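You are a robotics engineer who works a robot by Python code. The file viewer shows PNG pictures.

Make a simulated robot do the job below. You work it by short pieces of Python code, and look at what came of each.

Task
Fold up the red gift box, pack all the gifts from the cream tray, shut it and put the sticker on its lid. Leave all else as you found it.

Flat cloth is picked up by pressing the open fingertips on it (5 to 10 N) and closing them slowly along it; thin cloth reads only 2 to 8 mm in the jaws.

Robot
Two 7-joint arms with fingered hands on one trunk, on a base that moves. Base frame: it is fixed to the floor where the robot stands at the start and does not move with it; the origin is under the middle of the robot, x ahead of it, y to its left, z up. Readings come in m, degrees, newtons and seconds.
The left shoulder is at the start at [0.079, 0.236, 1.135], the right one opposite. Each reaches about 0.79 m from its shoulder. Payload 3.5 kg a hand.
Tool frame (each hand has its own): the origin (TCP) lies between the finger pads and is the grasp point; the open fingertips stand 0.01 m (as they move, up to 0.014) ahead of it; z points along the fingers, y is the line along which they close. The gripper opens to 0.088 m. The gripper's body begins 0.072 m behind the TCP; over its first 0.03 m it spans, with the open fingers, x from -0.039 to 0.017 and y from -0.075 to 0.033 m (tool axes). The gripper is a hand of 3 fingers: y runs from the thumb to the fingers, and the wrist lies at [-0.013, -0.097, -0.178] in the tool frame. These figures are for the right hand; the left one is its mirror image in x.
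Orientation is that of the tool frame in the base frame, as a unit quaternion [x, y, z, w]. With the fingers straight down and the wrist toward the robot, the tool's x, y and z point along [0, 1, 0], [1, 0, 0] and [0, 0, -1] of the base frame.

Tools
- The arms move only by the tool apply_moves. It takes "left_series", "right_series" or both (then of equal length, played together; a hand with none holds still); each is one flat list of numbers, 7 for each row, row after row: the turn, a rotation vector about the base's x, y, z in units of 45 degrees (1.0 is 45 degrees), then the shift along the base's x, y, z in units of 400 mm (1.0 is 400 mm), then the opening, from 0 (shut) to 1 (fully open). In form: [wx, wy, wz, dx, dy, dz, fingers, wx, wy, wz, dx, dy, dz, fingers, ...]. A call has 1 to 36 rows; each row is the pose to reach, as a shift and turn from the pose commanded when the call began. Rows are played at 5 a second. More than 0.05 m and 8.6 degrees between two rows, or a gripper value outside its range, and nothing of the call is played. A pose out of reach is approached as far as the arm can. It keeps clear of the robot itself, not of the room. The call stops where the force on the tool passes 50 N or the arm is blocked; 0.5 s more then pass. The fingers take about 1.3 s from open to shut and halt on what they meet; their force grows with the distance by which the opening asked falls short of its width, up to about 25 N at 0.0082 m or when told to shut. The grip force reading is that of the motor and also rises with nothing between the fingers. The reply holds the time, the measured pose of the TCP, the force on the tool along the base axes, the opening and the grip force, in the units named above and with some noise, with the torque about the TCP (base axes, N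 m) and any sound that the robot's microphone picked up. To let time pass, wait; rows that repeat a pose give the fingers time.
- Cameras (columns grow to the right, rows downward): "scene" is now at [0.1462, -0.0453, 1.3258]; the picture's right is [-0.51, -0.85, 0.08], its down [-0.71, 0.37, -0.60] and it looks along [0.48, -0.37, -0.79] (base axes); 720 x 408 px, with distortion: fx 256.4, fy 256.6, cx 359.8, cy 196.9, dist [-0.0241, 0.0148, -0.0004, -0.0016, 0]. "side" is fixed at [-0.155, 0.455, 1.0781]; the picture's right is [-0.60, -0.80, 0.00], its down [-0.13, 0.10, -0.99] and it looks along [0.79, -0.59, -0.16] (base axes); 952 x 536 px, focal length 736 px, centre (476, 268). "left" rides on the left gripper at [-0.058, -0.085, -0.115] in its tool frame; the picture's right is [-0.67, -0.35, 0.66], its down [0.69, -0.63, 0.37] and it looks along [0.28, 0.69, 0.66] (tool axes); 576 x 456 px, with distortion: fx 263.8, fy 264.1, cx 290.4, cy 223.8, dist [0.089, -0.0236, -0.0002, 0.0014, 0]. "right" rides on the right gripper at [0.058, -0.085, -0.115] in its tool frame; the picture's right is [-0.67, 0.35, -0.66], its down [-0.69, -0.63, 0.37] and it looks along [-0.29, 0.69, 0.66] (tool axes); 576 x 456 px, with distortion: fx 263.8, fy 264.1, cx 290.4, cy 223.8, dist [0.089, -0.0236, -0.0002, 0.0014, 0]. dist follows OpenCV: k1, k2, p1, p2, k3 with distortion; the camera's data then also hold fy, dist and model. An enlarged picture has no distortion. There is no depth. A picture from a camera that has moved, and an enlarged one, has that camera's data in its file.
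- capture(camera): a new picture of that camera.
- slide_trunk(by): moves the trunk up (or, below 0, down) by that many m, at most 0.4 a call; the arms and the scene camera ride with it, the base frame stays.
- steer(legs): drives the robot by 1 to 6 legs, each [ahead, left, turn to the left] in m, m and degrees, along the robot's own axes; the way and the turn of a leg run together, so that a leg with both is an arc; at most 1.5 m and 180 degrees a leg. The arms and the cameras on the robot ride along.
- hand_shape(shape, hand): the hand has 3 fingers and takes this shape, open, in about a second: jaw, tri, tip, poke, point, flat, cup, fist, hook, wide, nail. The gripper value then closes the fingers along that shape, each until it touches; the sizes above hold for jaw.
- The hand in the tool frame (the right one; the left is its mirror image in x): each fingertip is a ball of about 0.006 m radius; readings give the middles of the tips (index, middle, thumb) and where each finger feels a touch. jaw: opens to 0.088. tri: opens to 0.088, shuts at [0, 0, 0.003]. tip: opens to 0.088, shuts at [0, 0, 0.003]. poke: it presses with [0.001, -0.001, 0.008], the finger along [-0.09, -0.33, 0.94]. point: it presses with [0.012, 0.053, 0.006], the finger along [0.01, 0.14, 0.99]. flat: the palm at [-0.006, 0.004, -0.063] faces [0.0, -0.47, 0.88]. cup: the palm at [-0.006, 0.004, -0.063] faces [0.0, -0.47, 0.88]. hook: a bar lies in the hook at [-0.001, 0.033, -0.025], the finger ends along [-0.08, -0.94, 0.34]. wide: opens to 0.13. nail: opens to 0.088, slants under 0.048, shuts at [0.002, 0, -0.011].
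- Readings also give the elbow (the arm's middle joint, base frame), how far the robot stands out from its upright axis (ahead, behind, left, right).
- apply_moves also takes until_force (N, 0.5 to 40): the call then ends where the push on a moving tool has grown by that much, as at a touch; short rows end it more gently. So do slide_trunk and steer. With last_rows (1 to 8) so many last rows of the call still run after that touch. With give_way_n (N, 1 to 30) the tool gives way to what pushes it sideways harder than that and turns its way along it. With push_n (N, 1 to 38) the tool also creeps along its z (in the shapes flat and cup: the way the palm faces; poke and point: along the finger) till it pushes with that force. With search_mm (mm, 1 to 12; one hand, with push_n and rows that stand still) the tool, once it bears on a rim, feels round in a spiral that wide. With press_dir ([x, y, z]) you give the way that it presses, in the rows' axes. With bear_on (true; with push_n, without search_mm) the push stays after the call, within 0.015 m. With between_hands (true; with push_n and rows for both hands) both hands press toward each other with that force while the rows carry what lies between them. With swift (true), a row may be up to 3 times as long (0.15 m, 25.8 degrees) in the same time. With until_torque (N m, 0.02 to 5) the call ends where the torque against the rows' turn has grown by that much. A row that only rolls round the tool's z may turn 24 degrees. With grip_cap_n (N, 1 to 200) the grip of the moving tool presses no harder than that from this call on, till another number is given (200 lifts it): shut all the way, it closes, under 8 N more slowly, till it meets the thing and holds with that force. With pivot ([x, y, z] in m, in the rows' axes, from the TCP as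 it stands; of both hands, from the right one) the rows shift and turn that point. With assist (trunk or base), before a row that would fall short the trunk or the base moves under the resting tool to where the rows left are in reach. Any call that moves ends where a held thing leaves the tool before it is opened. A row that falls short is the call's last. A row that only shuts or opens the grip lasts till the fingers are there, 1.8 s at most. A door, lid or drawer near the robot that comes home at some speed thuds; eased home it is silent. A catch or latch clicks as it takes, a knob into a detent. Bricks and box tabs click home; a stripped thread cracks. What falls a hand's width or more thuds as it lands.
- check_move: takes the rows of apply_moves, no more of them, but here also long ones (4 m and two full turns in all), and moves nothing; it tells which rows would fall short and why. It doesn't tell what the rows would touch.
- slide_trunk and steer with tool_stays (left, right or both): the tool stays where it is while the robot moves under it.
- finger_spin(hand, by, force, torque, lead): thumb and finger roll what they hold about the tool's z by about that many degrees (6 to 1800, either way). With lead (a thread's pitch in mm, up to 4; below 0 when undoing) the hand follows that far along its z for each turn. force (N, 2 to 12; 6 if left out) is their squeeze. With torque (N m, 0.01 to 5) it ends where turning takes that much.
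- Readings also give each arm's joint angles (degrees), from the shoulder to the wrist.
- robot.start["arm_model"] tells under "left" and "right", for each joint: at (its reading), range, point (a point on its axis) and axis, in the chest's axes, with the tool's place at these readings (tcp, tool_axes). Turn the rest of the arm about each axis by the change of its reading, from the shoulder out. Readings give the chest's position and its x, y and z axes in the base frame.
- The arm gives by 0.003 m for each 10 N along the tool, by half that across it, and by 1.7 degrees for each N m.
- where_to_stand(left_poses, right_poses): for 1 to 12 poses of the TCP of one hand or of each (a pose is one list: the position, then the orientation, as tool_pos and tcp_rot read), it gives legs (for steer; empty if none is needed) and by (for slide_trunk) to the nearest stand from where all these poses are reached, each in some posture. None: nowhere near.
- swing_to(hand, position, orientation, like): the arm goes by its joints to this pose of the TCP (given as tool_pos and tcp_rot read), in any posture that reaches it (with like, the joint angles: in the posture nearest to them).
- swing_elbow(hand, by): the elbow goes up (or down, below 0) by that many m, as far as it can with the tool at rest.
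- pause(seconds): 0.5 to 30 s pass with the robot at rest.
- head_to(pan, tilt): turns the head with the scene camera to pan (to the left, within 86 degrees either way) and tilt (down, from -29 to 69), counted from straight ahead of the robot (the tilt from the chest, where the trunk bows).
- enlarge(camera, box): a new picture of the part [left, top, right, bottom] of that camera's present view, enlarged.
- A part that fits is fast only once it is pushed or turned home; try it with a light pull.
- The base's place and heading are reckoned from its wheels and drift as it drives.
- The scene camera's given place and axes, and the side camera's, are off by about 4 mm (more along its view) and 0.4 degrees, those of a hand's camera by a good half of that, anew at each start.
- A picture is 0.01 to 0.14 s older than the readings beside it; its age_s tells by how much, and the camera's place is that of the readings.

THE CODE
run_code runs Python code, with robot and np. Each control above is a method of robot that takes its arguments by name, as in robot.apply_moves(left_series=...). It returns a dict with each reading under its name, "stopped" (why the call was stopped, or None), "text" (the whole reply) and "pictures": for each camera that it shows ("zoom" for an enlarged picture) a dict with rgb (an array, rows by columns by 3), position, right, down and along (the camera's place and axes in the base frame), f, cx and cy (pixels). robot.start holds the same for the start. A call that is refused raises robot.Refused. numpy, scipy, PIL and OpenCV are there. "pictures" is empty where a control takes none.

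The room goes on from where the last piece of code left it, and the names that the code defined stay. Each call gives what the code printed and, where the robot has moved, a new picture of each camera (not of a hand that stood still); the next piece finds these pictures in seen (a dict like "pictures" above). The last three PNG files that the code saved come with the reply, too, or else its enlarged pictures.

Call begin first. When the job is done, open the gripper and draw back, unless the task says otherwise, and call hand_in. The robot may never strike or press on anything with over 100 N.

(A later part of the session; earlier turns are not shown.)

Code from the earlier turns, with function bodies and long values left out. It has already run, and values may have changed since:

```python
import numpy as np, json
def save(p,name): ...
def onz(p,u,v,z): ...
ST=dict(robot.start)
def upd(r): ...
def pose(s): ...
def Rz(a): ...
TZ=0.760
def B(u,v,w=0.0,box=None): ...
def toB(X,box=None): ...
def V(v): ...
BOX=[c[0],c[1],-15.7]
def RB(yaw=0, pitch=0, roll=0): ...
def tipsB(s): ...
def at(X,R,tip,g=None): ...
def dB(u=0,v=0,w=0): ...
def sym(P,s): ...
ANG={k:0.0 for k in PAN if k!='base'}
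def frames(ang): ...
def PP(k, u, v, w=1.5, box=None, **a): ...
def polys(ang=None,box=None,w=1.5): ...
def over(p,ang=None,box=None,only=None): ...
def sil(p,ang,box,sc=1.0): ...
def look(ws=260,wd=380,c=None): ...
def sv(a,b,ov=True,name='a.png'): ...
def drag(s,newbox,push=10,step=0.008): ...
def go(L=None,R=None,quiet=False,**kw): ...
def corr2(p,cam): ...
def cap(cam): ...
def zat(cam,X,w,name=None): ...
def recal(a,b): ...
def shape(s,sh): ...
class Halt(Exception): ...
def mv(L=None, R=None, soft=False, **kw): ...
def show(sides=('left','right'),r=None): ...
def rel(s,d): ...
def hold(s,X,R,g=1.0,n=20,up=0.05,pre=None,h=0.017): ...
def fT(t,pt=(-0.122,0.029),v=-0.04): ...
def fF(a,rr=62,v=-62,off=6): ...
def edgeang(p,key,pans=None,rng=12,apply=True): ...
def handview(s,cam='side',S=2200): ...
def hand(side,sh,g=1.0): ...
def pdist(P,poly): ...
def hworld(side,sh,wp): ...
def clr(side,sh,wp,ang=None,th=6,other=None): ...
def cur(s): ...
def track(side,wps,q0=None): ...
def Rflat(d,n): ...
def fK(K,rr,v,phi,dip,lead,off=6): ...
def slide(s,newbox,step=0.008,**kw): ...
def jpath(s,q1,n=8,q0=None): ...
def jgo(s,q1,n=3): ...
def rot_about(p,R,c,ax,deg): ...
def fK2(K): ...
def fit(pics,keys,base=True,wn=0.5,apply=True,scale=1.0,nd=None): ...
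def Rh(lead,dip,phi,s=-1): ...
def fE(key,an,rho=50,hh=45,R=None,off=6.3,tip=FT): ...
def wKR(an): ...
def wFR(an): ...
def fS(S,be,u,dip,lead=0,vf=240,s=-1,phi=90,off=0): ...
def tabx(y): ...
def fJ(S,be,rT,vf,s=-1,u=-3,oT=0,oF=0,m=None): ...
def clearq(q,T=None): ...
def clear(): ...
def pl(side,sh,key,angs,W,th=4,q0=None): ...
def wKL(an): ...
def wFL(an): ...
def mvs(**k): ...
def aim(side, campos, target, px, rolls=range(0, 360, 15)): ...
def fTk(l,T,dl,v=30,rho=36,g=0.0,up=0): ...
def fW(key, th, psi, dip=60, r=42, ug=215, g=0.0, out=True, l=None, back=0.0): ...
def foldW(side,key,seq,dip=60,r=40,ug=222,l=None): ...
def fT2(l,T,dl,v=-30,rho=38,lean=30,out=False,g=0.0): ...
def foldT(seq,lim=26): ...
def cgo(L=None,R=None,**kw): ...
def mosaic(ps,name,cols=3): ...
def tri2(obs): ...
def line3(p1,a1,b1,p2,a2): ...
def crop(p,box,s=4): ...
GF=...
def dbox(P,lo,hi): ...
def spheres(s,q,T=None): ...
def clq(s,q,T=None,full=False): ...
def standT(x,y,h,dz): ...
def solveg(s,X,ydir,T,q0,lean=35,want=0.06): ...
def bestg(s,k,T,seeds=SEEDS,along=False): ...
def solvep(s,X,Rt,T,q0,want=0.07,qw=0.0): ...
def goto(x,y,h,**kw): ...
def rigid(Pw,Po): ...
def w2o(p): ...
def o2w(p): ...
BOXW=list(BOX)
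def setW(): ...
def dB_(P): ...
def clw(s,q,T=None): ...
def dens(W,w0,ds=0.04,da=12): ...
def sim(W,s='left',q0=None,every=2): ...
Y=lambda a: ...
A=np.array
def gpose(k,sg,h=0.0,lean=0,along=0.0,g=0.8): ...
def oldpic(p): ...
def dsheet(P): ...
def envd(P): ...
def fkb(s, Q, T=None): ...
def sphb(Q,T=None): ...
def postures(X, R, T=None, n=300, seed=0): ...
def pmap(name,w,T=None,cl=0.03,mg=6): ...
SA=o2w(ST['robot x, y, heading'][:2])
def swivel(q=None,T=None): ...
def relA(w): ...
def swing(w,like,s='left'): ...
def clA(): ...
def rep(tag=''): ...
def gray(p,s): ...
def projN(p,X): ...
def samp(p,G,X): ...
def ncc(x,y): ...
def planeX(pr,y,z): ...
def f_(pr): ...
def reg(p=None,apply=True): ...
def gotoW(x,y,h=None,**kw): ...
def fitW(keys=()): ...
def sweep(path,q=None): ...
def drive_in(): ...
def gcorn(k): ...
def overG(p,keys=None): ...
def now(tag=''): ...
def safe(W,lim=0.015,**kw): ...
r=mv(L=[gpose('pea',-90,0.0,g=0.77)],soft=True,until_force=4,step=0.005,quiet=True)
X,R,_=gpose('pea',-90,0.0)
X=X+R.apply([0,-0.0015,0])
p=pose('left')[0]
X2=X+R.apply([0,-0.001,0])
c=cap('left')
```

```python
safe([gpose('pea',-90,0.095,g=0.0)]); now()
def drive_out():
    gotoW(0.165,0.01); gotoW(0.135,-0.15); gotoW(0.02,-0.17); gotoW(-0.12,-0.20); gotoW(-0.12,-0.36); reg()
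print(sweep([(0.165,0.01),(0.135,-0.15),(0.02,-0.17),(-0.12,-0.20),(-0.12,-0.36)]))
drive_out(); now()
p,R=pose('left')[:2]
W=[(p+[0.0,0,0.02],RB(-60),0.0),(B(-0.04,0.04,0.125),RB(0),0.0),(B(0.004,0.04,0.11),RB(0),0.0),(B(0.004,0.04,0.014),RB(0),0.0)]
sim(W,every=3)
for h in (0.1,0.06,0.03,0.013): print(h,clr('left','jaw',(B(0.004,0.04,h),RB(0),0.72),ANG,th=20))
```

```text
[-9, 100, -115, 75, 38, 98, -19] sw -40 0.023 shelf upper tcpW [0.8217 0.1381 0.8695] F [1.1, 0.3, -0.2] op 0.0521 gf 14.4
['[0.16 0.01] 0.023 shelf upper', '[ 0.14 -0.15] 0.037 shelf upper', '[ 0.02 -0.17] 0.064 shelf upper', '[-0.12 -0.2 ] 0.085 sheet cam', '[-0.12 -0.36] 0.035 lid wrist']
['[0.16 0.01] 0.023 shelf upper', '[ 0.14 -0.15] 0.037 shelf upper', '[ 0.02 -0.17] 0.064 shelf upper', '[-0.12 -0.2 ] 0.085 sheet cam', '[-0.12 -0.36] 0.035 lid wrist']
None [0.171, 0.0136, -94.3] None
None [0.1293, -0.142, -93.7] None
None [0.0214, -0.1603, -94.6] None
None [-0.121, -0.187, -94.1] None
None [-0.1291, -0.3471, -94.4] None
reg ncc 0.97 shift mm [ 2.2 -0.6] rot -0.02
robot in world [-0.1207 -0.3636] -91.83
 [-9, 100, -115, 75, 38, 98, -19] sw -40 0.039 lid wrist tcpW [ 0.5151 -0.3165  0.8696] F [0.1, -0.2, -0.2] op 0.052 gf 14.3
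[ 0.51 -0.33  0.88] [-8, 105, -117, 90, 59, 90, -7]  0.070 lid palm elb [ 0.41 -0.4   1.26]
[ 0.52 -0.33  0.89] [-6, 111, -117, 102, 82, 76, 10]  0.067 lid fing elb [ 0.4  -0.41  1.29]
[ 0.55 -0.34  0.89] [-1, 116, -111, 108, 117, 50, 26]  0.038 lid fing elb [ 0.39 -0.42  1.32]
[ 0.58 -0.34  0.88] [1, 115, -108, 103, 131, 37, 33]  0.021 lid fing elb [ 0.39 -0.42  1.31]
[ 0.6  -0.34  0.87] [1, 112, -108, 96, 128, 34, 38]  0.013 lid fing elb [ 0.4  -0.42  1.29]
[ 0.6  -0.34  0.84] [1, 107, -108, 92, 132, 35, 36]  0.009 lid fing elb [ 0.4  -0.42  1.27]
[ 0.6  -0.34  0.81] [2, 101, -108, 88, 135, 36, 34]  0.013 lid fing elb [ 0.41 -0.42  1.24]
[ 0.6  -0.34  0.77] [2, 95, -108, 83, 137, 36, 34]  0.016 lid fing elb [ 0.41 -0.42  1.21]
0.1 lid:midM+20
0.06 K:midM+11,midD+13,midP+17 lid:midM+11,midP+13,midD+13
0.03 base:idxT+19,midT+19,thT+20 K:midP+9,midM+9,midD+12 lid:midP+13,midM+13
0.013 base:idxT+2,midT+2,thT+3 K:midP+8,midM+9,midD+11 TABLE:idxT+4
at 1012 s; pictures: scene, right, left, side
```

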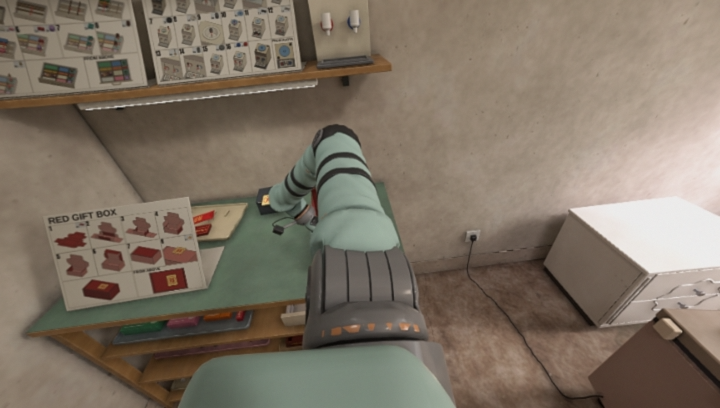

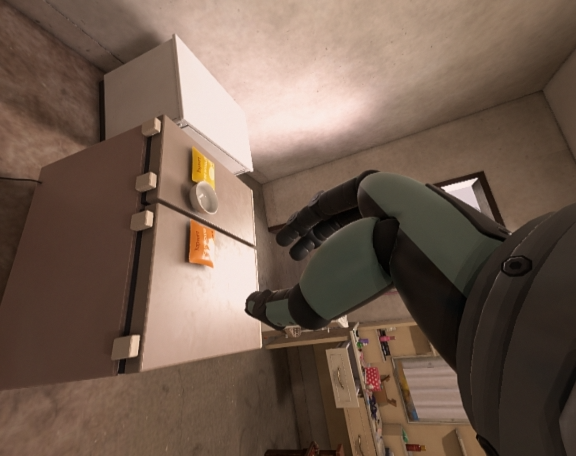

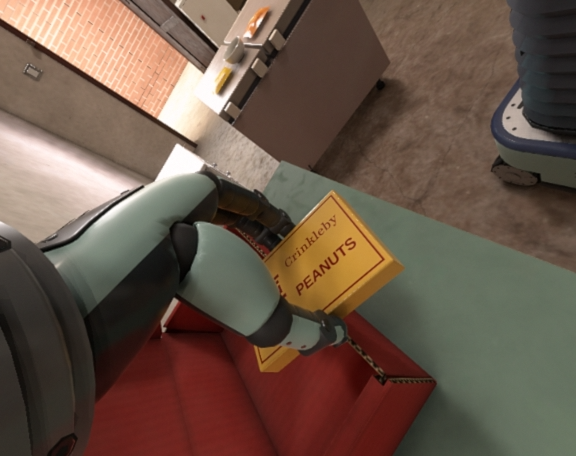

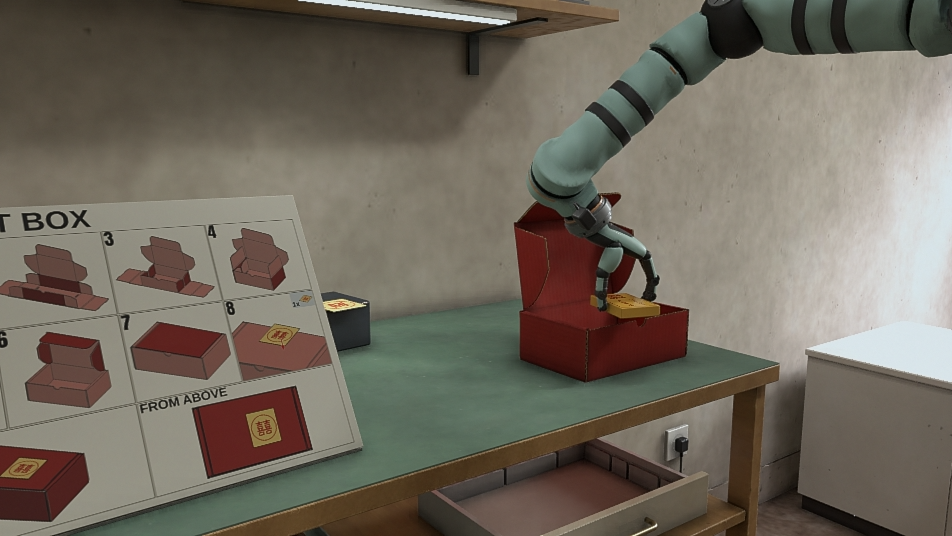

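```python
p,R=pose('left')[:2]
cgo(L=[(p+[0.0,0,0.02],RB(-60),0.0),(B(-0.04,0.04,0.125),RB(0),0.0),(B(-0.012,0.035,0.105),RB(0),0.0)]); now()
c=cap('left'); print(fit([c],[],base=True,apply=False,scale=0.5)[1],BOX)
save(np.hstack([over(c),c['rgb']]),'a.png')
```

```text
> left_touch: [[-0.0054, 0.0278, 0.0038], [0.0091, 0.0266, 0.0035], [-0.0011, -0.0311, 0.0033]]
L tips [[18, 30, 101], [17, 44, 102], [-47, 34, 102]] F [-1.1 -0.8 -0.5] op 0.0516 gf 14.1 q [-1, 113, -106, 100, 132, 36, 33] clr 0.41
 [-1, 113, -106, 100, 132, 36, 33] sw -21 0.019 lid fing tcpW [ 0.5928 -0.3293  0.8647] F [-1.1, -0.7, -0.5] op 0.0516 gf 14.1
box [ 0.5964 -0.3876 -2.8742] {}
[np.float64(0.5963878911844614), np.float64(-0.3875802085120556), np.float64(-2.8741513233926796)] [np.float64(0.5957628911844615), np.float64(-0.3813302085120556), np.float64(-3.3741513233926796)]
at 1016 s; pictures: scene, left, side, a.png
```

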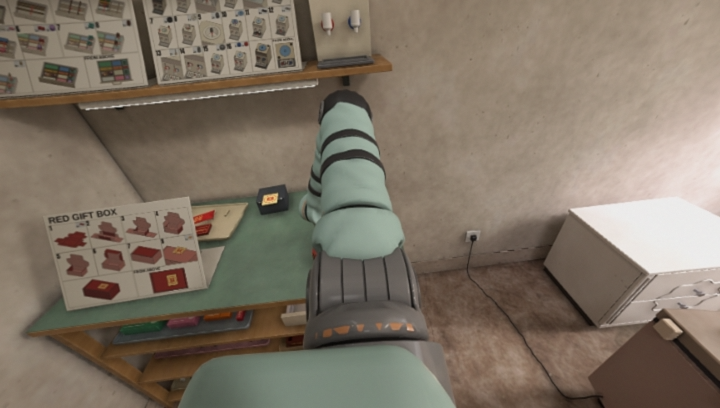

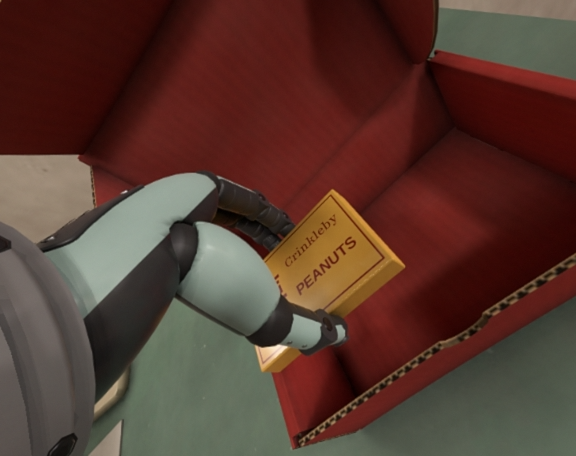

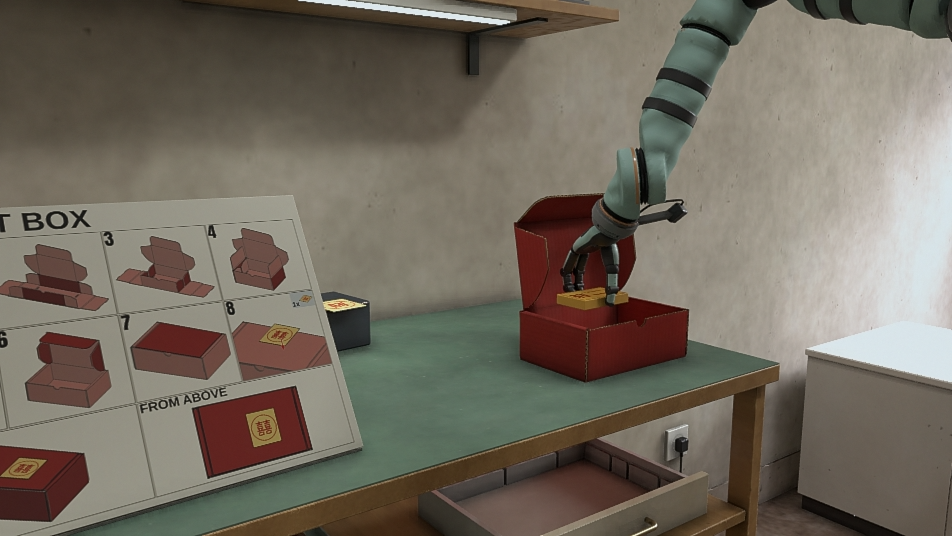

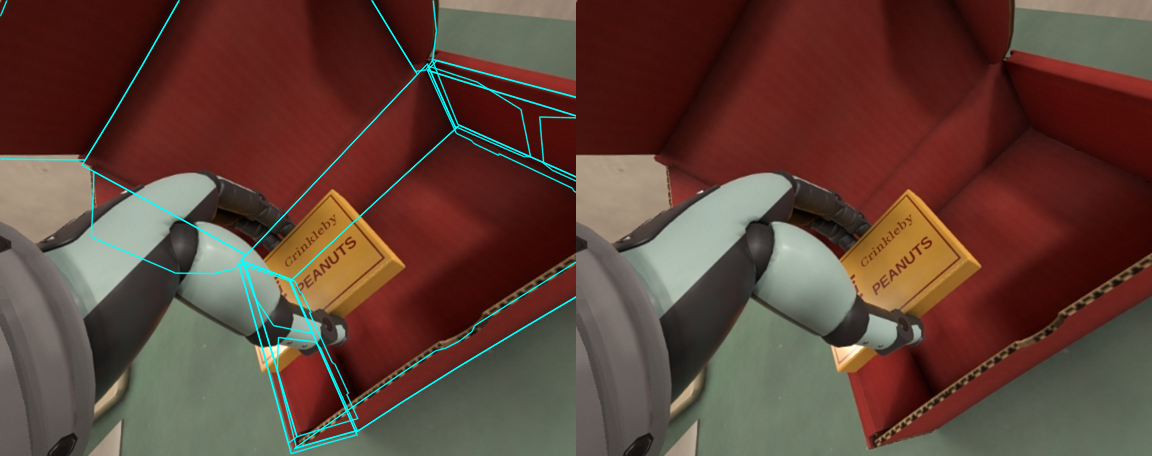

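```python
fit([c],[],base=True,scale=0.5)
p,R=pose('left')[:2]
def inhand(c,px,ztool=-0.0025):
    p,R=pose('left')[:2]; return A([R.inv().apply(onz(c,u,v,p[2]-ztool)-p) for u,v in px])
print(np.round(inhand(c,[(331,189),(405,264),(262,371)])*1000,1))
save(over(c),'a.png')
def place(u,v,hrest,g,Rp=None,hov=0.105):
    Rp=RB(0) if Rp is None else Rp
    cgo(L=[(B(u,v,hov),Rp,0.0),(B(u,v,hrest+0.012),Rp,0.0)],quiet=True,step=0.015)
    r=mv(L=[(B(u,v,hrest-0.004),Rp,0.0)],soft=True,until_force=2.5,step=0.003,quiet=True)
    print(r['stopped'] is not None,'tcpB',np.round(toB(ST['left_tool_pos'])*1000,1),ST['left_wrist_force'])
    p=pose('left')[0]
    mv(L=[(p,Rp,g)],minrows=3,hold=2,quiet=True)
    print('open',ST['left_opening'],ST['left_wrist_force'],ST.get('left_touch'))
    return p
```

```text
box [ 0.5964 -0.3876 -2.8742] {}
[[-41.9  30.3  -2.5]
 [-45.1 -33.   -2.5]
 [ 47.4 -28.8  -2.5]]
at 1016 s; pictures: a.png
```

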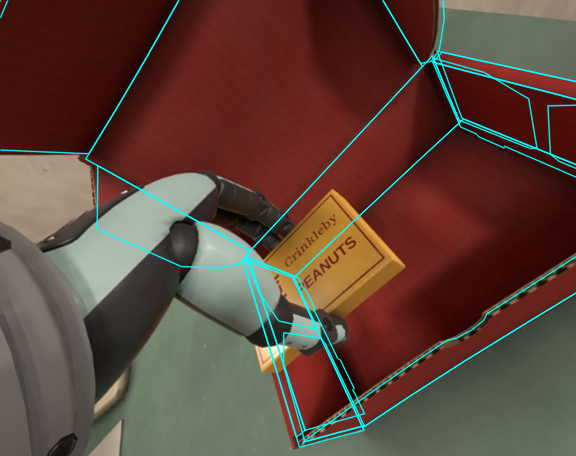

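```python
p=place(-0.002,0.038,0.0135,0.72)
def lift_out(p,Rp,g):
    for i in range(3):
        try: go(L=[(np.r_[p[:2],TZ+0.06],Rp,g),(np.r_[p[:2],TZ+0.115]+Rz(BOX[2]).apply([-0.008,0,0]),Rp,g)],quiet=True,step=0.015); break
        except Halt as e: print(e)
lift_out(p,RB(0),0.72); now()
c=cap('left'); save(over(c),'a.png')
```

```text
STOPPED: stopped in row 6 (left hand): the force on the tool changed by as much as was asked; the commanded p
  > left_touch: [[-0.0061, 0.0272, 0.0044], [0.0084, 0.0271, 0.0046], [0.0004, -0.0308, 0.0029]]
L tips [[29, 33, 10], [29, 47, 11], [-37, 38, 11]] F [ 0.4 -0.9  0.6] op 0.052 gf 13.8 q [1, 96, -106, 84, 140, 35, 30] clr 0.40
True tcpB [-1.2 38.7 13.8] [0.4, -0.9, 0.6]
open 0.0649 [-0.6, 0.0, 0.4] [[-0.0061, 0.0272, 0.0044], [0.0084, 0.0271, 0.0046], [0.0004, -0.0308, 0.0029]]
 [0, 115, -105, 101, 133, 34, 33] sw -20 0.016 lid fing tcpW [ 0.5966 -0.3332  0.8758] F [0.4, 0.3, 0.4] op 0.0649 gf 0.0
at 1024 s; pictures: scene, left, side, a.png
```

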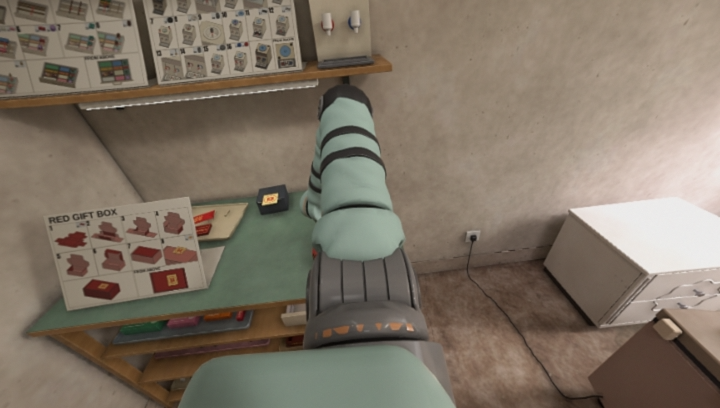

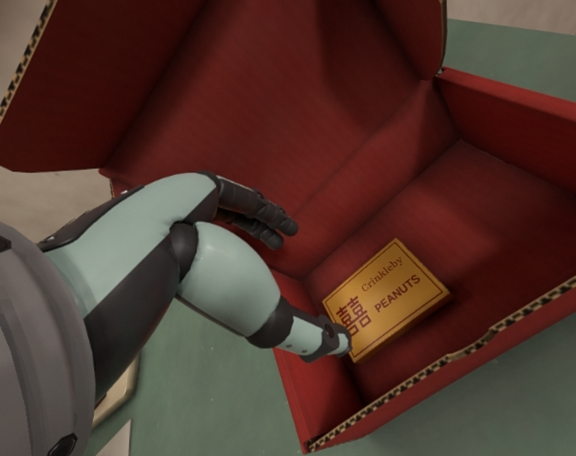

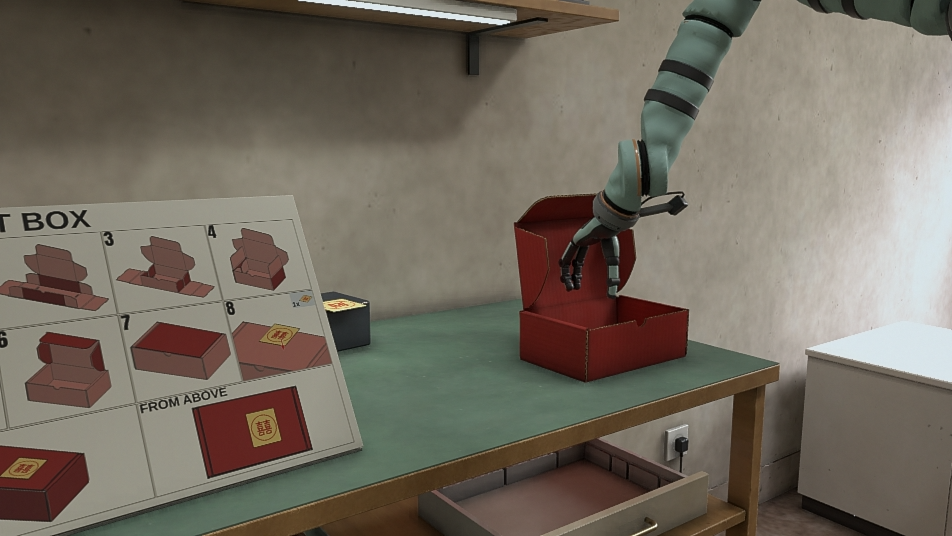

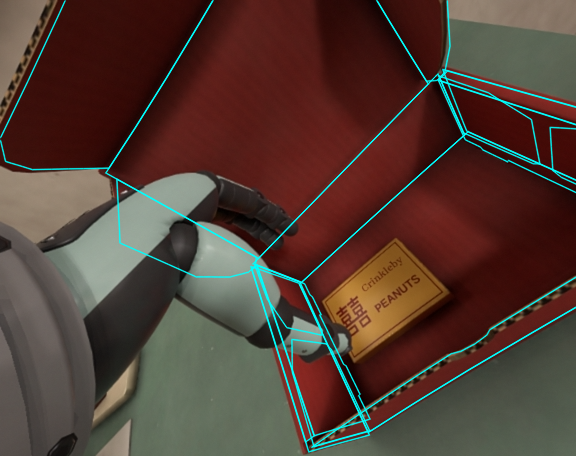

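```python
BOXW[1]-=0.0045
GPL={}
CAR=lambda g: relA(gpose('pea',-90,0.095,g=g))
def to_carry(g=0.75):
    w=CAR(g)
    cgo(L=[(B(-0.04,0.04,0.125),RB(0),g),(w[0]+[0,0,0.02],RB(-60),g),w],quiet=True); rep('carry')
def back_to_tray():
    gotoW(-0.12,-0.20); drive_in()
to_carry()
print(sweep([(-0.12,-0.2),(0.02,-0.17),(0.135,-0.15),(0.165,0.01),(SA[0],SA[1])]))
back_to_tray(); now()
safe([gpose('dat',90,0.07,g=0.8)]); now()
c=cap('left'); save(overG(c,['dat']),'a.png')
```

```text
carry [-11, 100, -112, 73, 37, 99, -18] sw -39 0.032 shelf upper chest 1.2053
['[-0.12 -0.2 ] 0.032 lid wrist', '[ 0.02 -0.17] 0.088 sheet cam', '[ 0.14 -0.15] 0.070 shelf upper', '[0.16 0.01] 0.043 shelf upper', '[0.18 0.09] 0.032 shelf upper']
['[-0.12 -0.2 ] 0.032 lid wrist', '[ 0.02 -0.17] 0.088 sheet cam', '[ 0.14 -0.15] 0.070 shelf upper', '[0.16 0.01] 0.043 shelf upper', '[0.18 0.09] 0.032 shelf upper']
None [-0.1279, -0.186, -93.9] None
None [0.0263, -0.1609, -94.5] None
None [0.1394, -0.1394, -94.1] None
reg ncc 0.95 shift mm [ 0.7 -3.4] rot -0.23
robot in world [ 0.1391 -0.1426] -91.29
None [0.1723, 0.0066, -94.6] None
reg ncc 0.98 shift mm [ 1.  -0.4] rot -0.04
robot in world [0.1641 0.0049] -91.76
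None [0.1938, 0.0957, -94.3] None
reg ncc 0.83 shift mm [-0.1 -0.4] rot -0.16
robot in world [0.1818 0.0942] -91.3
 [-11, 100, -112, 73, 37, 99, -18] sw -39 0.027 shelf upper tcpW [0.8251 0.1466 0.8689] F [1.1, -0.3, 0.7] op 0.0668 gf 0.0
 [-16, 91, -107, 54, -1, 100, -58] sw -40 0.057 shelf upper tcpW [0.8115 0.2405 0.8453] F [-0.1, -0.8, 0.1] op 0.0708 gf 0.0
at 1041 s; pictures: scene, right, left, side, a.png
```

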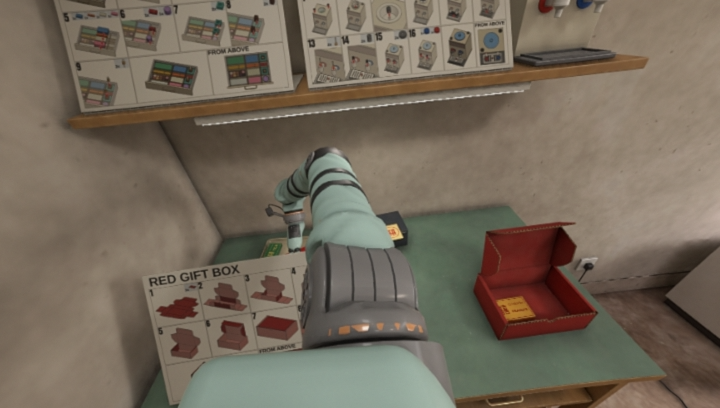

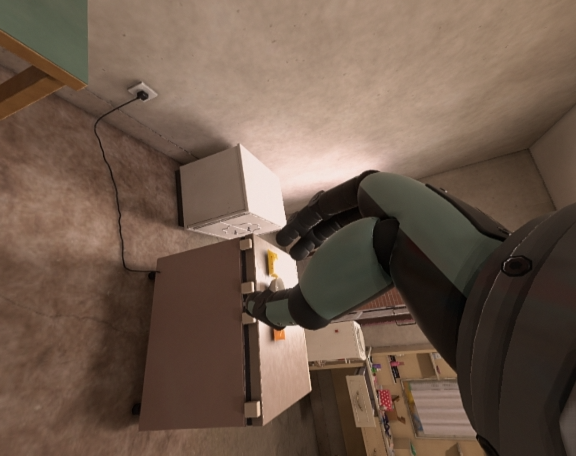

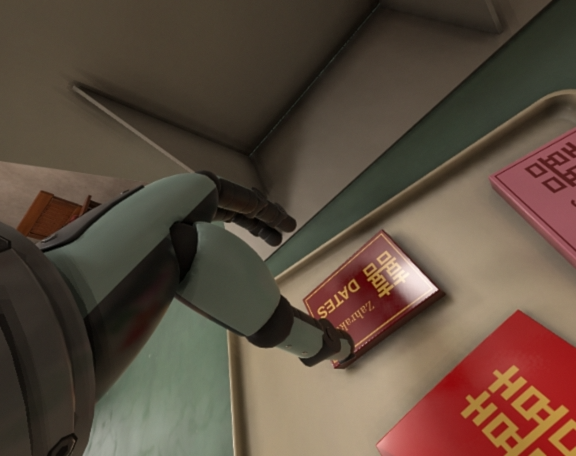

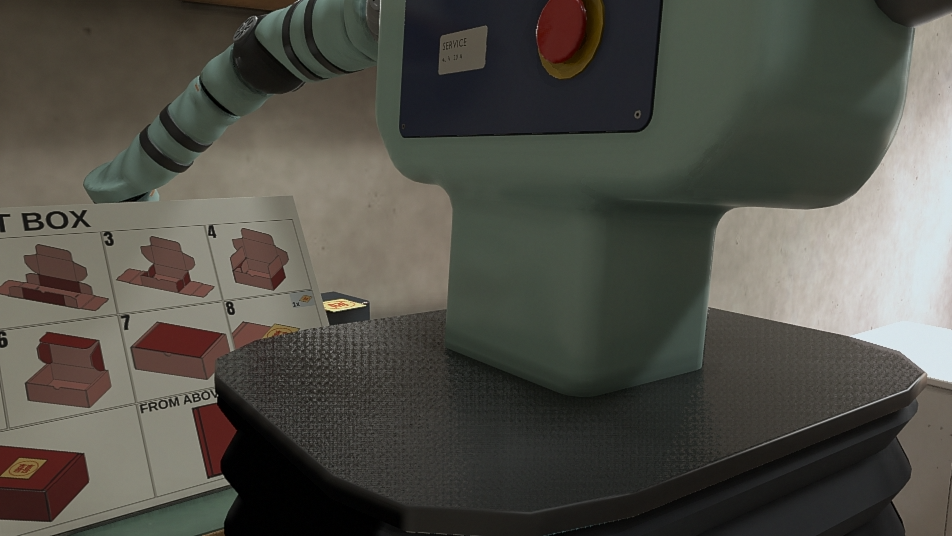

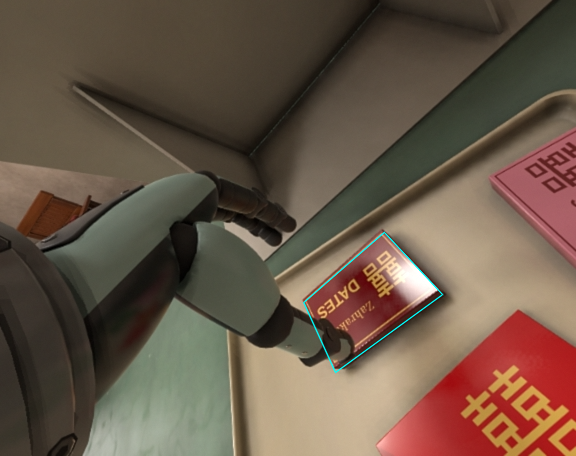

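```python
def pick(w,g,dz=0.0,cap_=14,lim=0.015,lift=0.035):
    X,R=w[0]+[0,0,dz],w[1]
    safe([(X+[0,0,0.028],R,g)],lim=lim); now('hover')
    tr=track('left',[(X,R,g)]); print('pred',clw('left',A(tr[0][0],float)))
    for i in range(2):
        try:
            r=mv(L=[(X,R,g)],soft=True,until_force=3.5,step=0.004,quiet=True); break
        except Halt as e: print(e)
    now('down '+str(r['stopped'] is not None)); print(r.get('left_touch'))
    p=pose('left')[0]
    if p[2]-X[2]>0.004: raise Halt('stopped high')
    mv(L=[(np.r_[X[:2],max(X[2],p[2]) if r['stopped'] else X[2]],R,0.0)],minrows=4,hold=2,grip_cap_n=cap_,quiet=True); now('shut'); zg=ST['left_tool_pos'][2]
    safe([(X+[0,0,lift],R,0.0)],step=0.008,lim=lim); now('up'); print(ST.get('left_touch'))
    return zg
w=gpose('dat',90); w=(w[0]+[-0.002,0,0],w[1])
zg=pick(w,0.8,dz=0.0015,lim=0.01)
c=cap('left')
```

```text
hover [-16, 83, -106, 45, 0, 100, -56] sw -40 0.064 sheet fing tcpW [0.8098 0.2402 0.8044] F [0.4, -0.3, -0.4] op 0.0708 gf 0.0
pred (np.float64(0.048756266036256685), 'sheet', 'upper')
down False [-17, 76, -105, 37, 0, 101, -54] sw -40 0.042 sheet upper tcpW [0.8095 0.24   0.7748] F [0.3, 1.1, 0.5] op 0.0708 gf 0.0
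[None, [0.0064, 0.0416, 0.0098], None]
shut [-16, 77, -105, 38, -1, 100, -54] sw -39 0.045 sheet upper tcpW [0.8096 0.2399 0.7769] F [-0.9, -0.4, -0.2] op 0.0531 gf 13.9
up [-14, 84, -110, 47, 1, 100, -58] sw -42 0.066 sheet fing tcpW [0.8106 0.2401 0.812 ] F [-0.1, -0.2, 0.5] op 0.0508 gf 14.1
[[-0.0048, 0.029, 0.0028], [0.0087, 0.0282, 0.0032], [-0.0005, -0.0298, 0.002]]
at 1048 s; pictures: scene, left, side
```

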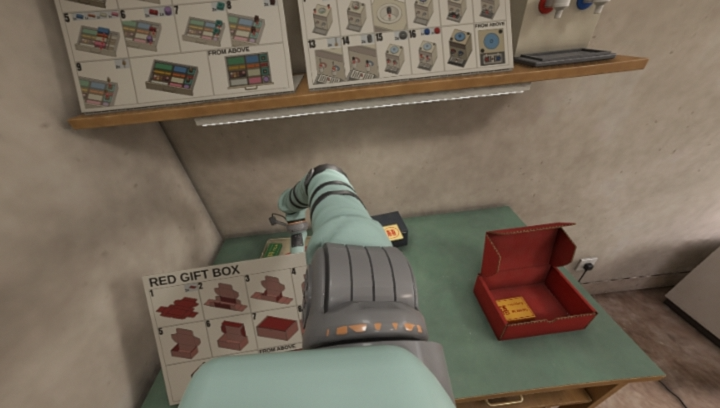

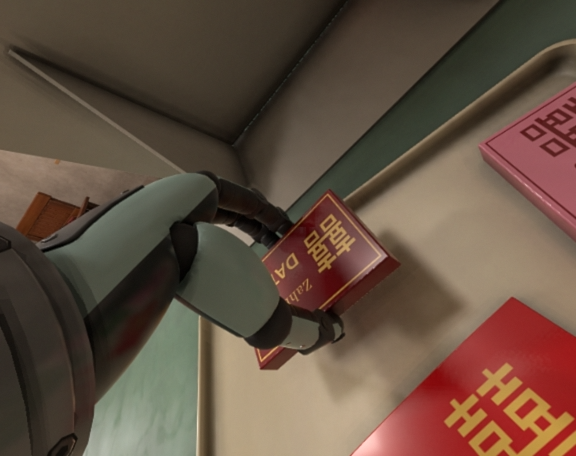

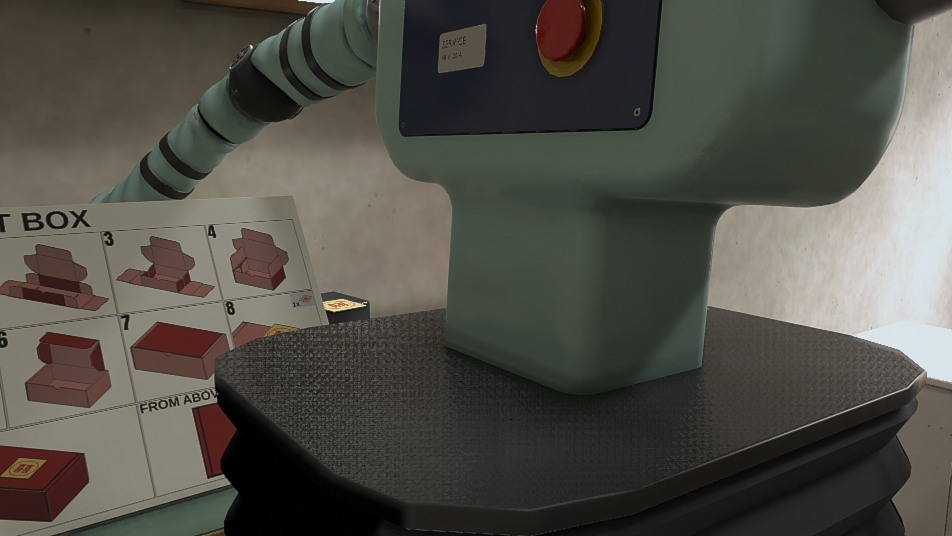

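```python
safe([gpose('dat',90,0.075,g=0.0),CAR(0.0)]); now()
drive_out(); now()
def to_box(v):
    p,R=pose('left')[:2]
    cgo(L=[(p+[0.0,0,0.02],RB(-60),0.0),(B(-0.04,0.04,0.125),RB(0),0.0),(B(-0.012,v,0.108),RB(0),0.0)],quiet=True); now()
    c=cap('left'); save(over(c),'a.png'); return c
c=to_box(0.035)
print(fit([c],[],base=True,apply=False,scale=0.5)[1],BOX)
print(np.round(inhand(c,[(331,190),(389,255),(259,360)],-0.002)*1000,1))
```

```text
[-14, 100, -109, 74, 37, 97, -17] sw -38 0.025 shelf upper tcpW [0.826  0.1438 0.871 ] F [0.3, 0.2, 0.3] op 0.0513 gf 14.1
None [0.1694, 0.0163, -94.4] None
None [0.1339, -0.1477, -95.1] None
None [0.0163, -0.158, -94.5] None
None [-0.1229, -0.1806, -94.6] None
None [-0.131, -0.3493, -94.7] None
reg ncc 0.97 shift mm [ 4.2 -1.9] rot -0.11
robot in world [-0.1223 -0.3669] -91.59
 [-14, 100, -109, 74, 37, 97, -17] sw -38 0.033 lid wrist tcpW [ 0.5243 -0.3242  0.8689] F [-0.8, 0.4, -0.2] op 0.0518 gf 13.7
 [-6, 114, -100, 101, 133, 36, 32] sw -21 0.020 lid fing tcpW [ 0.5942 -0.3354  0.8675] F [-0.6, -0.2, 0.0] op 0.0516 gf 14.1
box [ 0.5953 -0.3954 -3.3121] {}
[np.float64(0.5953393497218015), np.float64(-0.3953754868111195), np.float64(-3.3120917894235524)] [np.float64(0.5950893497218015), np.float64(-0.3916254868111195), np.float64(-3.9120917894235525)]
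[[-42.2  29.3  -2.1]
 [-42.9 -26.2  -2.3]
 [ 47.7 -23.3  -1.9]]
at 1066 s; pictures: scene, right, left, side, a.png
```

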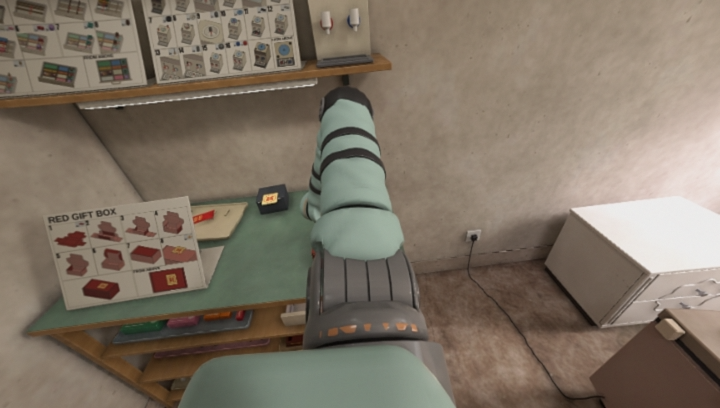

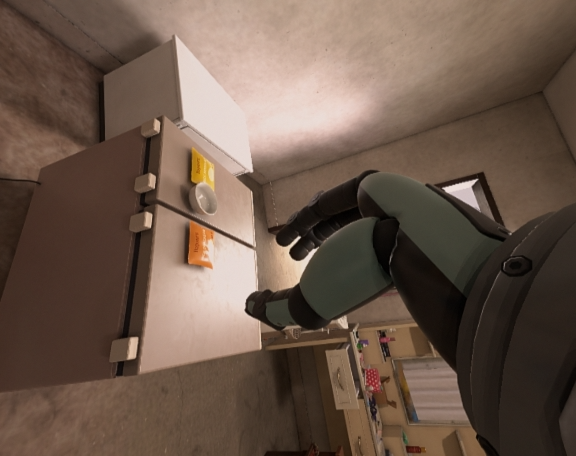

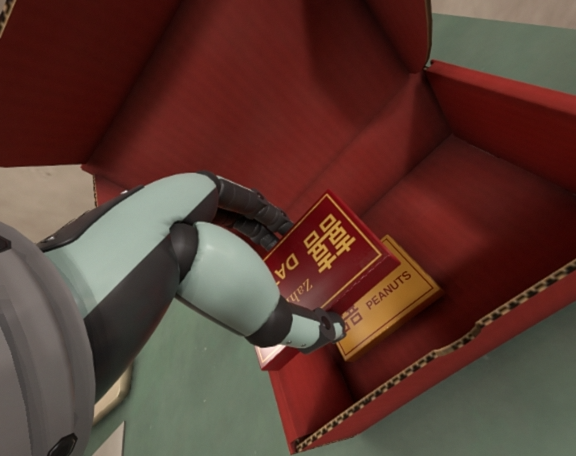

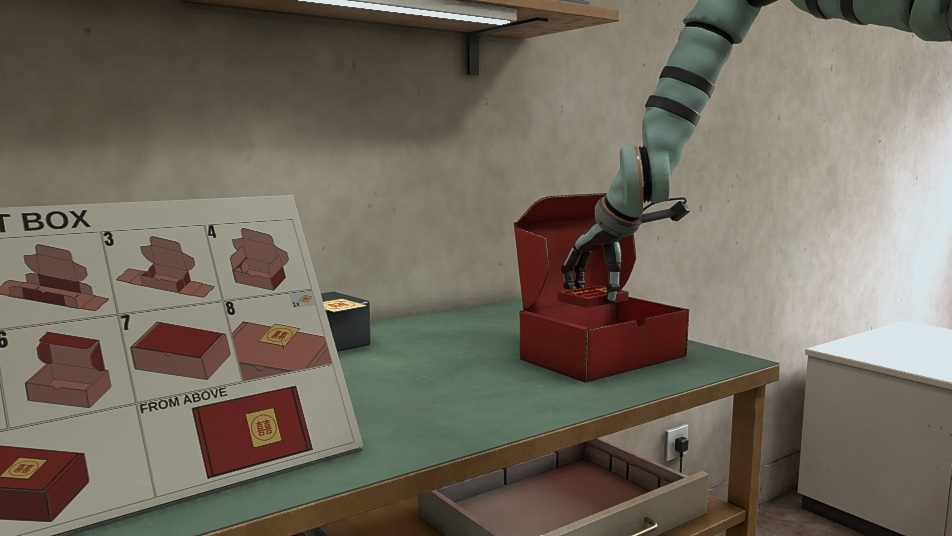

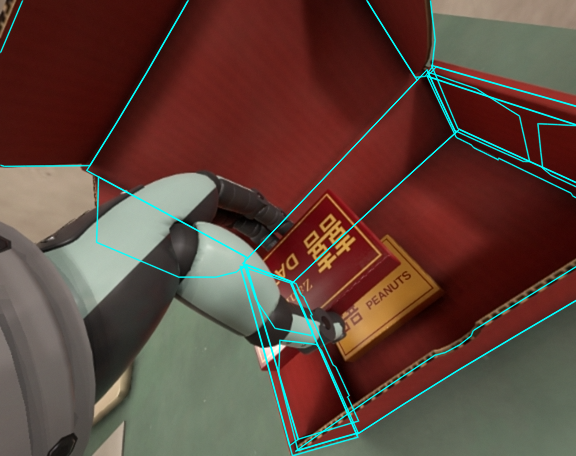

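```python
fit([c],[],base=True,scale=0.5)
print('pea corners',[np.round(toB(onz(c,u,v,TZ+0.016))*1000) for u,v in ((387,235),(441,290),(347,356))])
p=place(-0.002,0.0375,0.0285,0.72)
lift_out(p,RB(0),0.72); now()
c=cap('left')
print('dat corners px check'); save(np.hstack([over(c),c['rgb']]),'a.png')
```

```text
box [ 0.5953 -0.3954 -3.3121] {}
pea corners [array([26., -3., 16.]), array([-32.,  -4.,  16.]), array([-29.,  83.,  16.])]
STOPPED: stopped in row 6 (left hand): the force on the tool changed by as much as was asked; the commanded p
  > left_touch: [[-0.0049, 0.0294, 0.0029], [0.0092, 0.0291, 0.0029], [0.0021, -0.0288, 0.0022]]
L tips [[29, 32, 23], [30, 47, 22], [-36, 40, 25]] F [-0.1 -0.2  0.9] op 0.0521 gf 13.5 q [-5, 99, -99, 88, 140, 35, 29] clr 0.41
True tcpB [-2.8 38.1 26.3] [-0.1, -0.2, 0.9]
open 0.0644 [0.0, -0.6, 0.2] [[-0.0049, 0.0294, 0.0029], [0.0092, 0.0291, 0.0029], [0.0021, -0.0288, 0.0022]]
 [-7, 115, -99, 101, 132, 35, 35] sw -21 0.015 lid fing tcpW [ 0.5959 -0.3357  0.8737] F [0.7, 0.0, 0.1] op 0.0643 gf 0.0
dat corners px check
at 1074 s; pictures: scene, left, side, a.png
```

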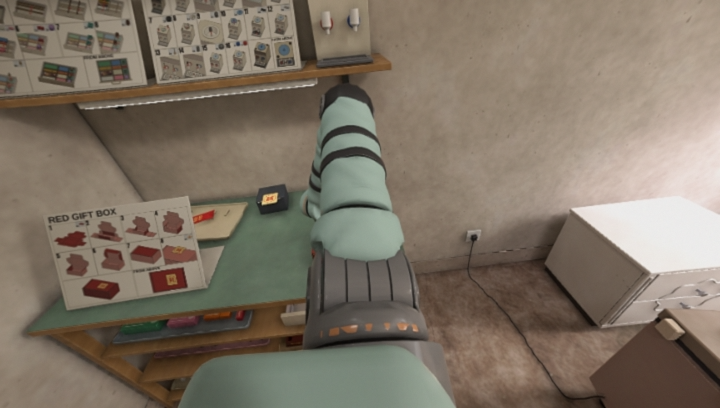

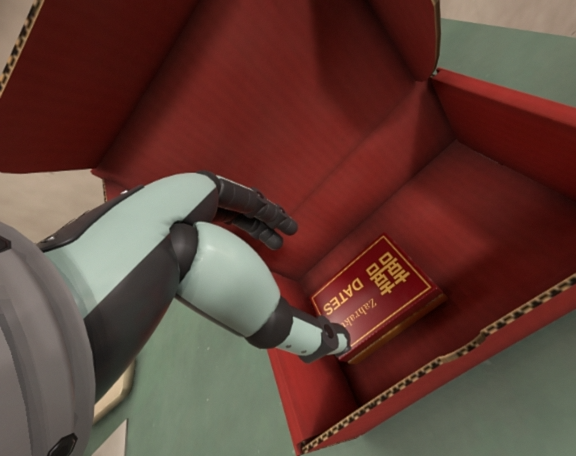

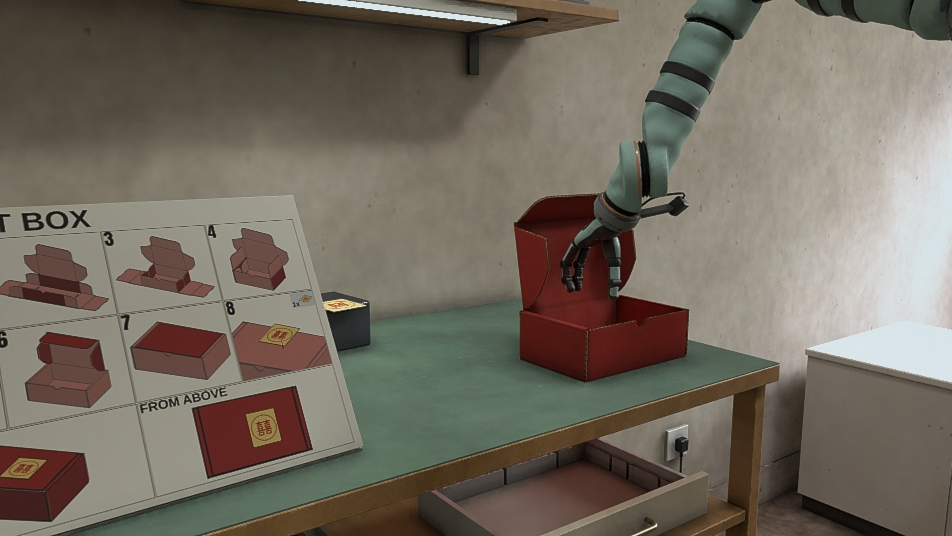

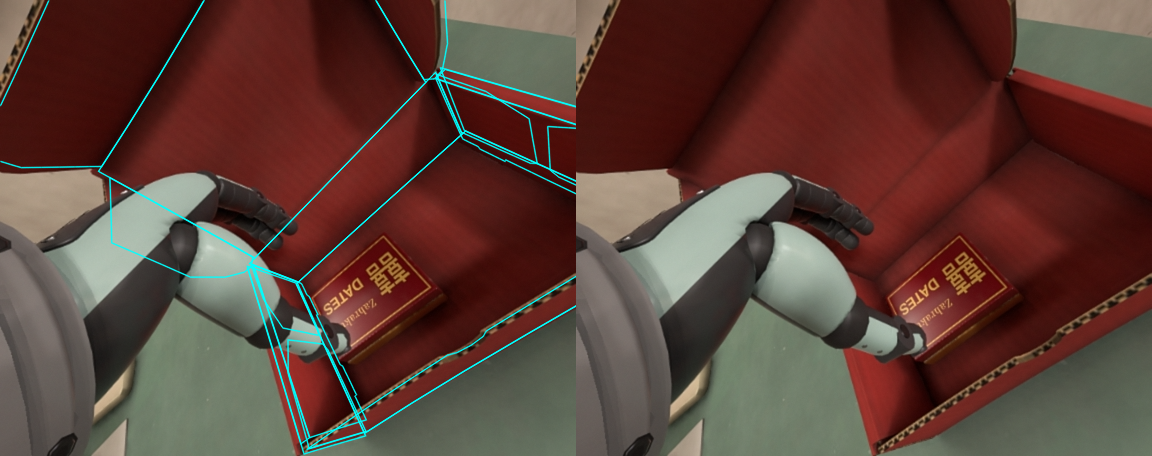

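```python
to_carry(); back_to_tray(); now()
for ln in (10,22):
    print('lean',ln)
    w=gpose('tea',0,0.07,ln); print(np.round(w[1].apply([0,0,1]),2))
    sim([(w2o(A([0.87,0.20,0.865])),Y(-65),0.9),w,gpose('tea',0,0.0,ln)],every=3)
```

```text
carry [-19, 101, -103, 74, 37, 96, -16] sw -37 0.026 shelf upper chest 1.2081
None [-0.1228, -0.18, -94.8] None
None [0.0226, -0.1596, -94.8] None
None [0.1357, -0.1497, -94.7] None
reg ncc 0.95 shift mm [-2.5 -1.6] rot -0.10
robot in world [ 0.1364 -0.1523] -91.49
None [0.1738, 0.0101, -95.0] None
reg ncc 0.98 shift mm [ 1.3 -0.7] rot -0.04
robot in world [0.1643 0.0098] -91.75
None [0.1944, 0.093, -94.9] None
reg ncc 0.83 shift mm [-0.1 -0.3] rot -0.15
robot in world [0.1808 0.0929] -91.5
 [-19, 101, -103, 74, 37, 96, -16] sw -37 0.020 shelf upper tcpW [0.8294 0.1437 0.8693] F [-0.7, -0.8, -0.1] op 0.066 gf 0.0
lean 10
[ 0.04  0.17 -0.98]
[0.86 0.12 0.87] [-20, 100, -104, 75, 45, 96, -10]  0.021 shelf upper elb [0.74 0.05 1.24]
[0.87 0.13 0.87] [-22, 98, -106, 75, 53, 95, -5]  0.025 shelf upper elb [0.74 0.06 1.23]
[0.88 0.15 0.87] [-23, 97, -107, 76, 62, 93, 2]  0.027 shelf upper elb [0.74 0.06 1.23]
[0.89 0.16 0.86] [-23, 97, -108, 77, 70, 90, 10]  0.027 shelf upper elb [0.74 0.06 1.23]
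[0.92 0.22 0.86] [-26, 92, -110, 74, 86, 81, 24]  0.040 shelf upper elb [0.74 0.08 1.21]
[0.96 0.31 0.84] [-28, 83, -112, 61, 106, 57, 55]  0.053 back fing elb [0.73 0.11 1.17]
[0.96 0.31 0.77] [-27, 71, -111, 46, 110, 49, 58]  0.024 sheet fore elb [0.71 0.14 1.12]
lean 22
[ 0.08  0.37 -0.93]
[0.86 0.12 0.87] [-20, 100, -104, 75, 45, 96, -10]  0.021 shelf upper elb [0.74 0.05 1.24]
[0.87 0.13 0.87] [-22, 98, -106, 75, 53, 95, -5]  0.025 shelf upper elb [0.74 0.06 1.23]
[0.88 0.15 0.87] [-23, 97, -107, 76, 62, 93, 2]  0.027 shelf upper elb [0.74 0.06 1.23]
[0.89 0.16 0.86] [-23, 97, -108, 77, 70, 90, 10]  0.027 shelf upper elb [0.74 0.06 1.23]
[0.92 0.22 0.86] [-24, 94, -110, 78, 90, 76, 20]  0.035 shelf upper elb [0.74 0.07 1.22]
[0.96 0.31 0.84] [-23, 88, -112, 70, 120, 45, 38]  0.057 shelf upper elb [0.74 0.09 1.19]
[0.96 0.31 0.77] [-21, 77, -111, 56, 127, 38, 38]  0.039 sheet fore elb [0.73 0.1  1.13]
at 1088 s; pictures: scene, right, left, side
```

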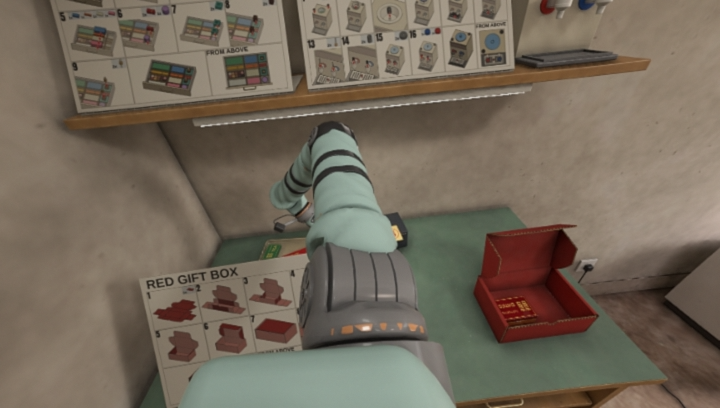

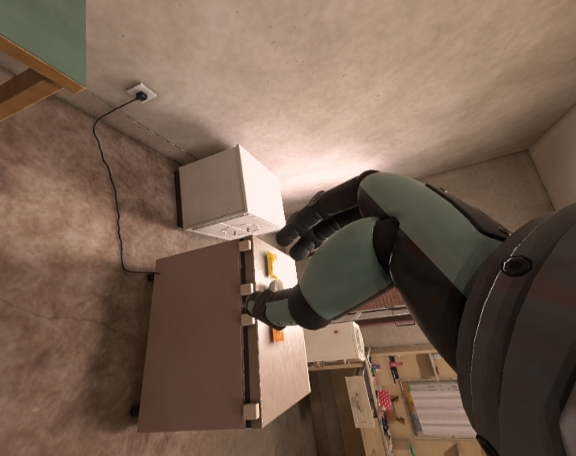

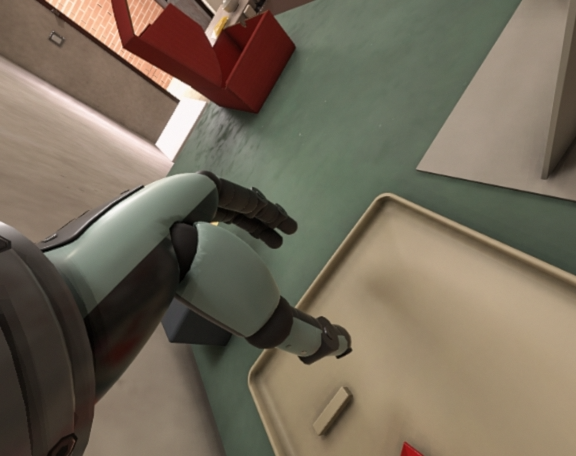

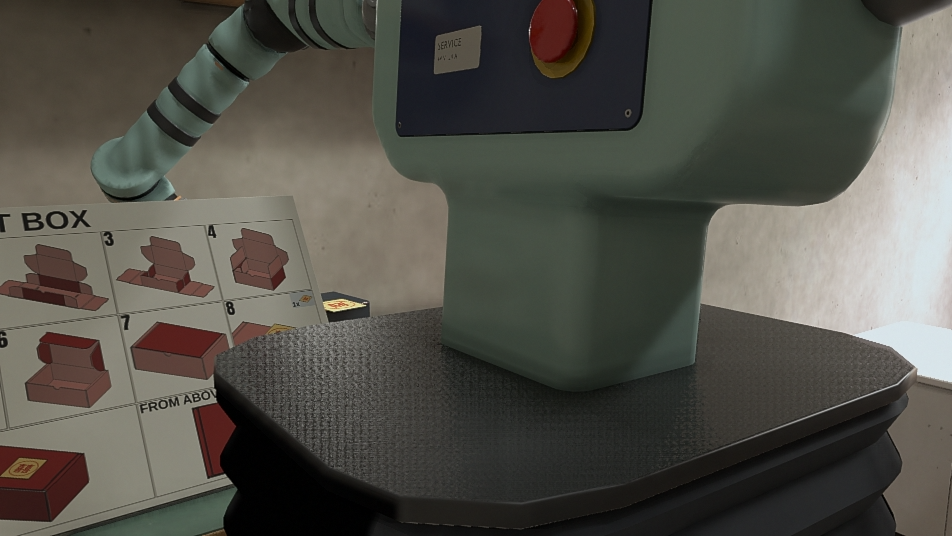

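```python
upd(robot.swing_elbow(hand='left',by=-0.012)); now()
safe([(w2o(A([0.87,0.20,0.86])),Y(-65),0.9)]); now()
w=gpose('tea',0,0.06,18,g=0.9)
safe([(w[0]+[-0.01,-0.05,0.01],w[1],0.9)]); now()
safe([w]); now()
c=cap('left'); 
zt=zat('left',np.r_[GF['tea']['c'],0.78],170); zw=zat('left',np.r_[GF['swe']['c'],0.78]+[0.01,0.015,0],170)
mosaic([overG(c,['tea','swe']),overG(zt,['tea']),overG(zw,['swe']),zw],'m.png',cols=2)
```

```text
[-8, 100, -116, 74, 38, 99, -18] sw -40 0.022 shelf upper tcpW [0.8285 0.1422 0.8694] F [-0.2, -0.5, -0.1] op 0.066 gf 0.0
 [-15, 94, -119, 76, 71, 95, 9] sw -52 0.038 shelf upper tcpW [0.8701 0.1994 0.8603] F [0.1, -0.1, 0.1] op 0.0798 gf 0.0
 [-12, 93, -120, 78, 119, 47, 38] sw -51 0.043 shelf upper tcpW [0.9277 0.3082 0.8451] F [0.5, -0.2, -0.2] op 0.0798 gf 0.0
 [-20, 84, -120, 64, 116, 51, 47] sw -61 0.054 back fing tcpW [0.9338 0.3591 0.8353] F [-0.9, 0.4, 0.1] op 0.0798 gf 0.0
at 1094 s; pictures: scene, left, side, m.png
```

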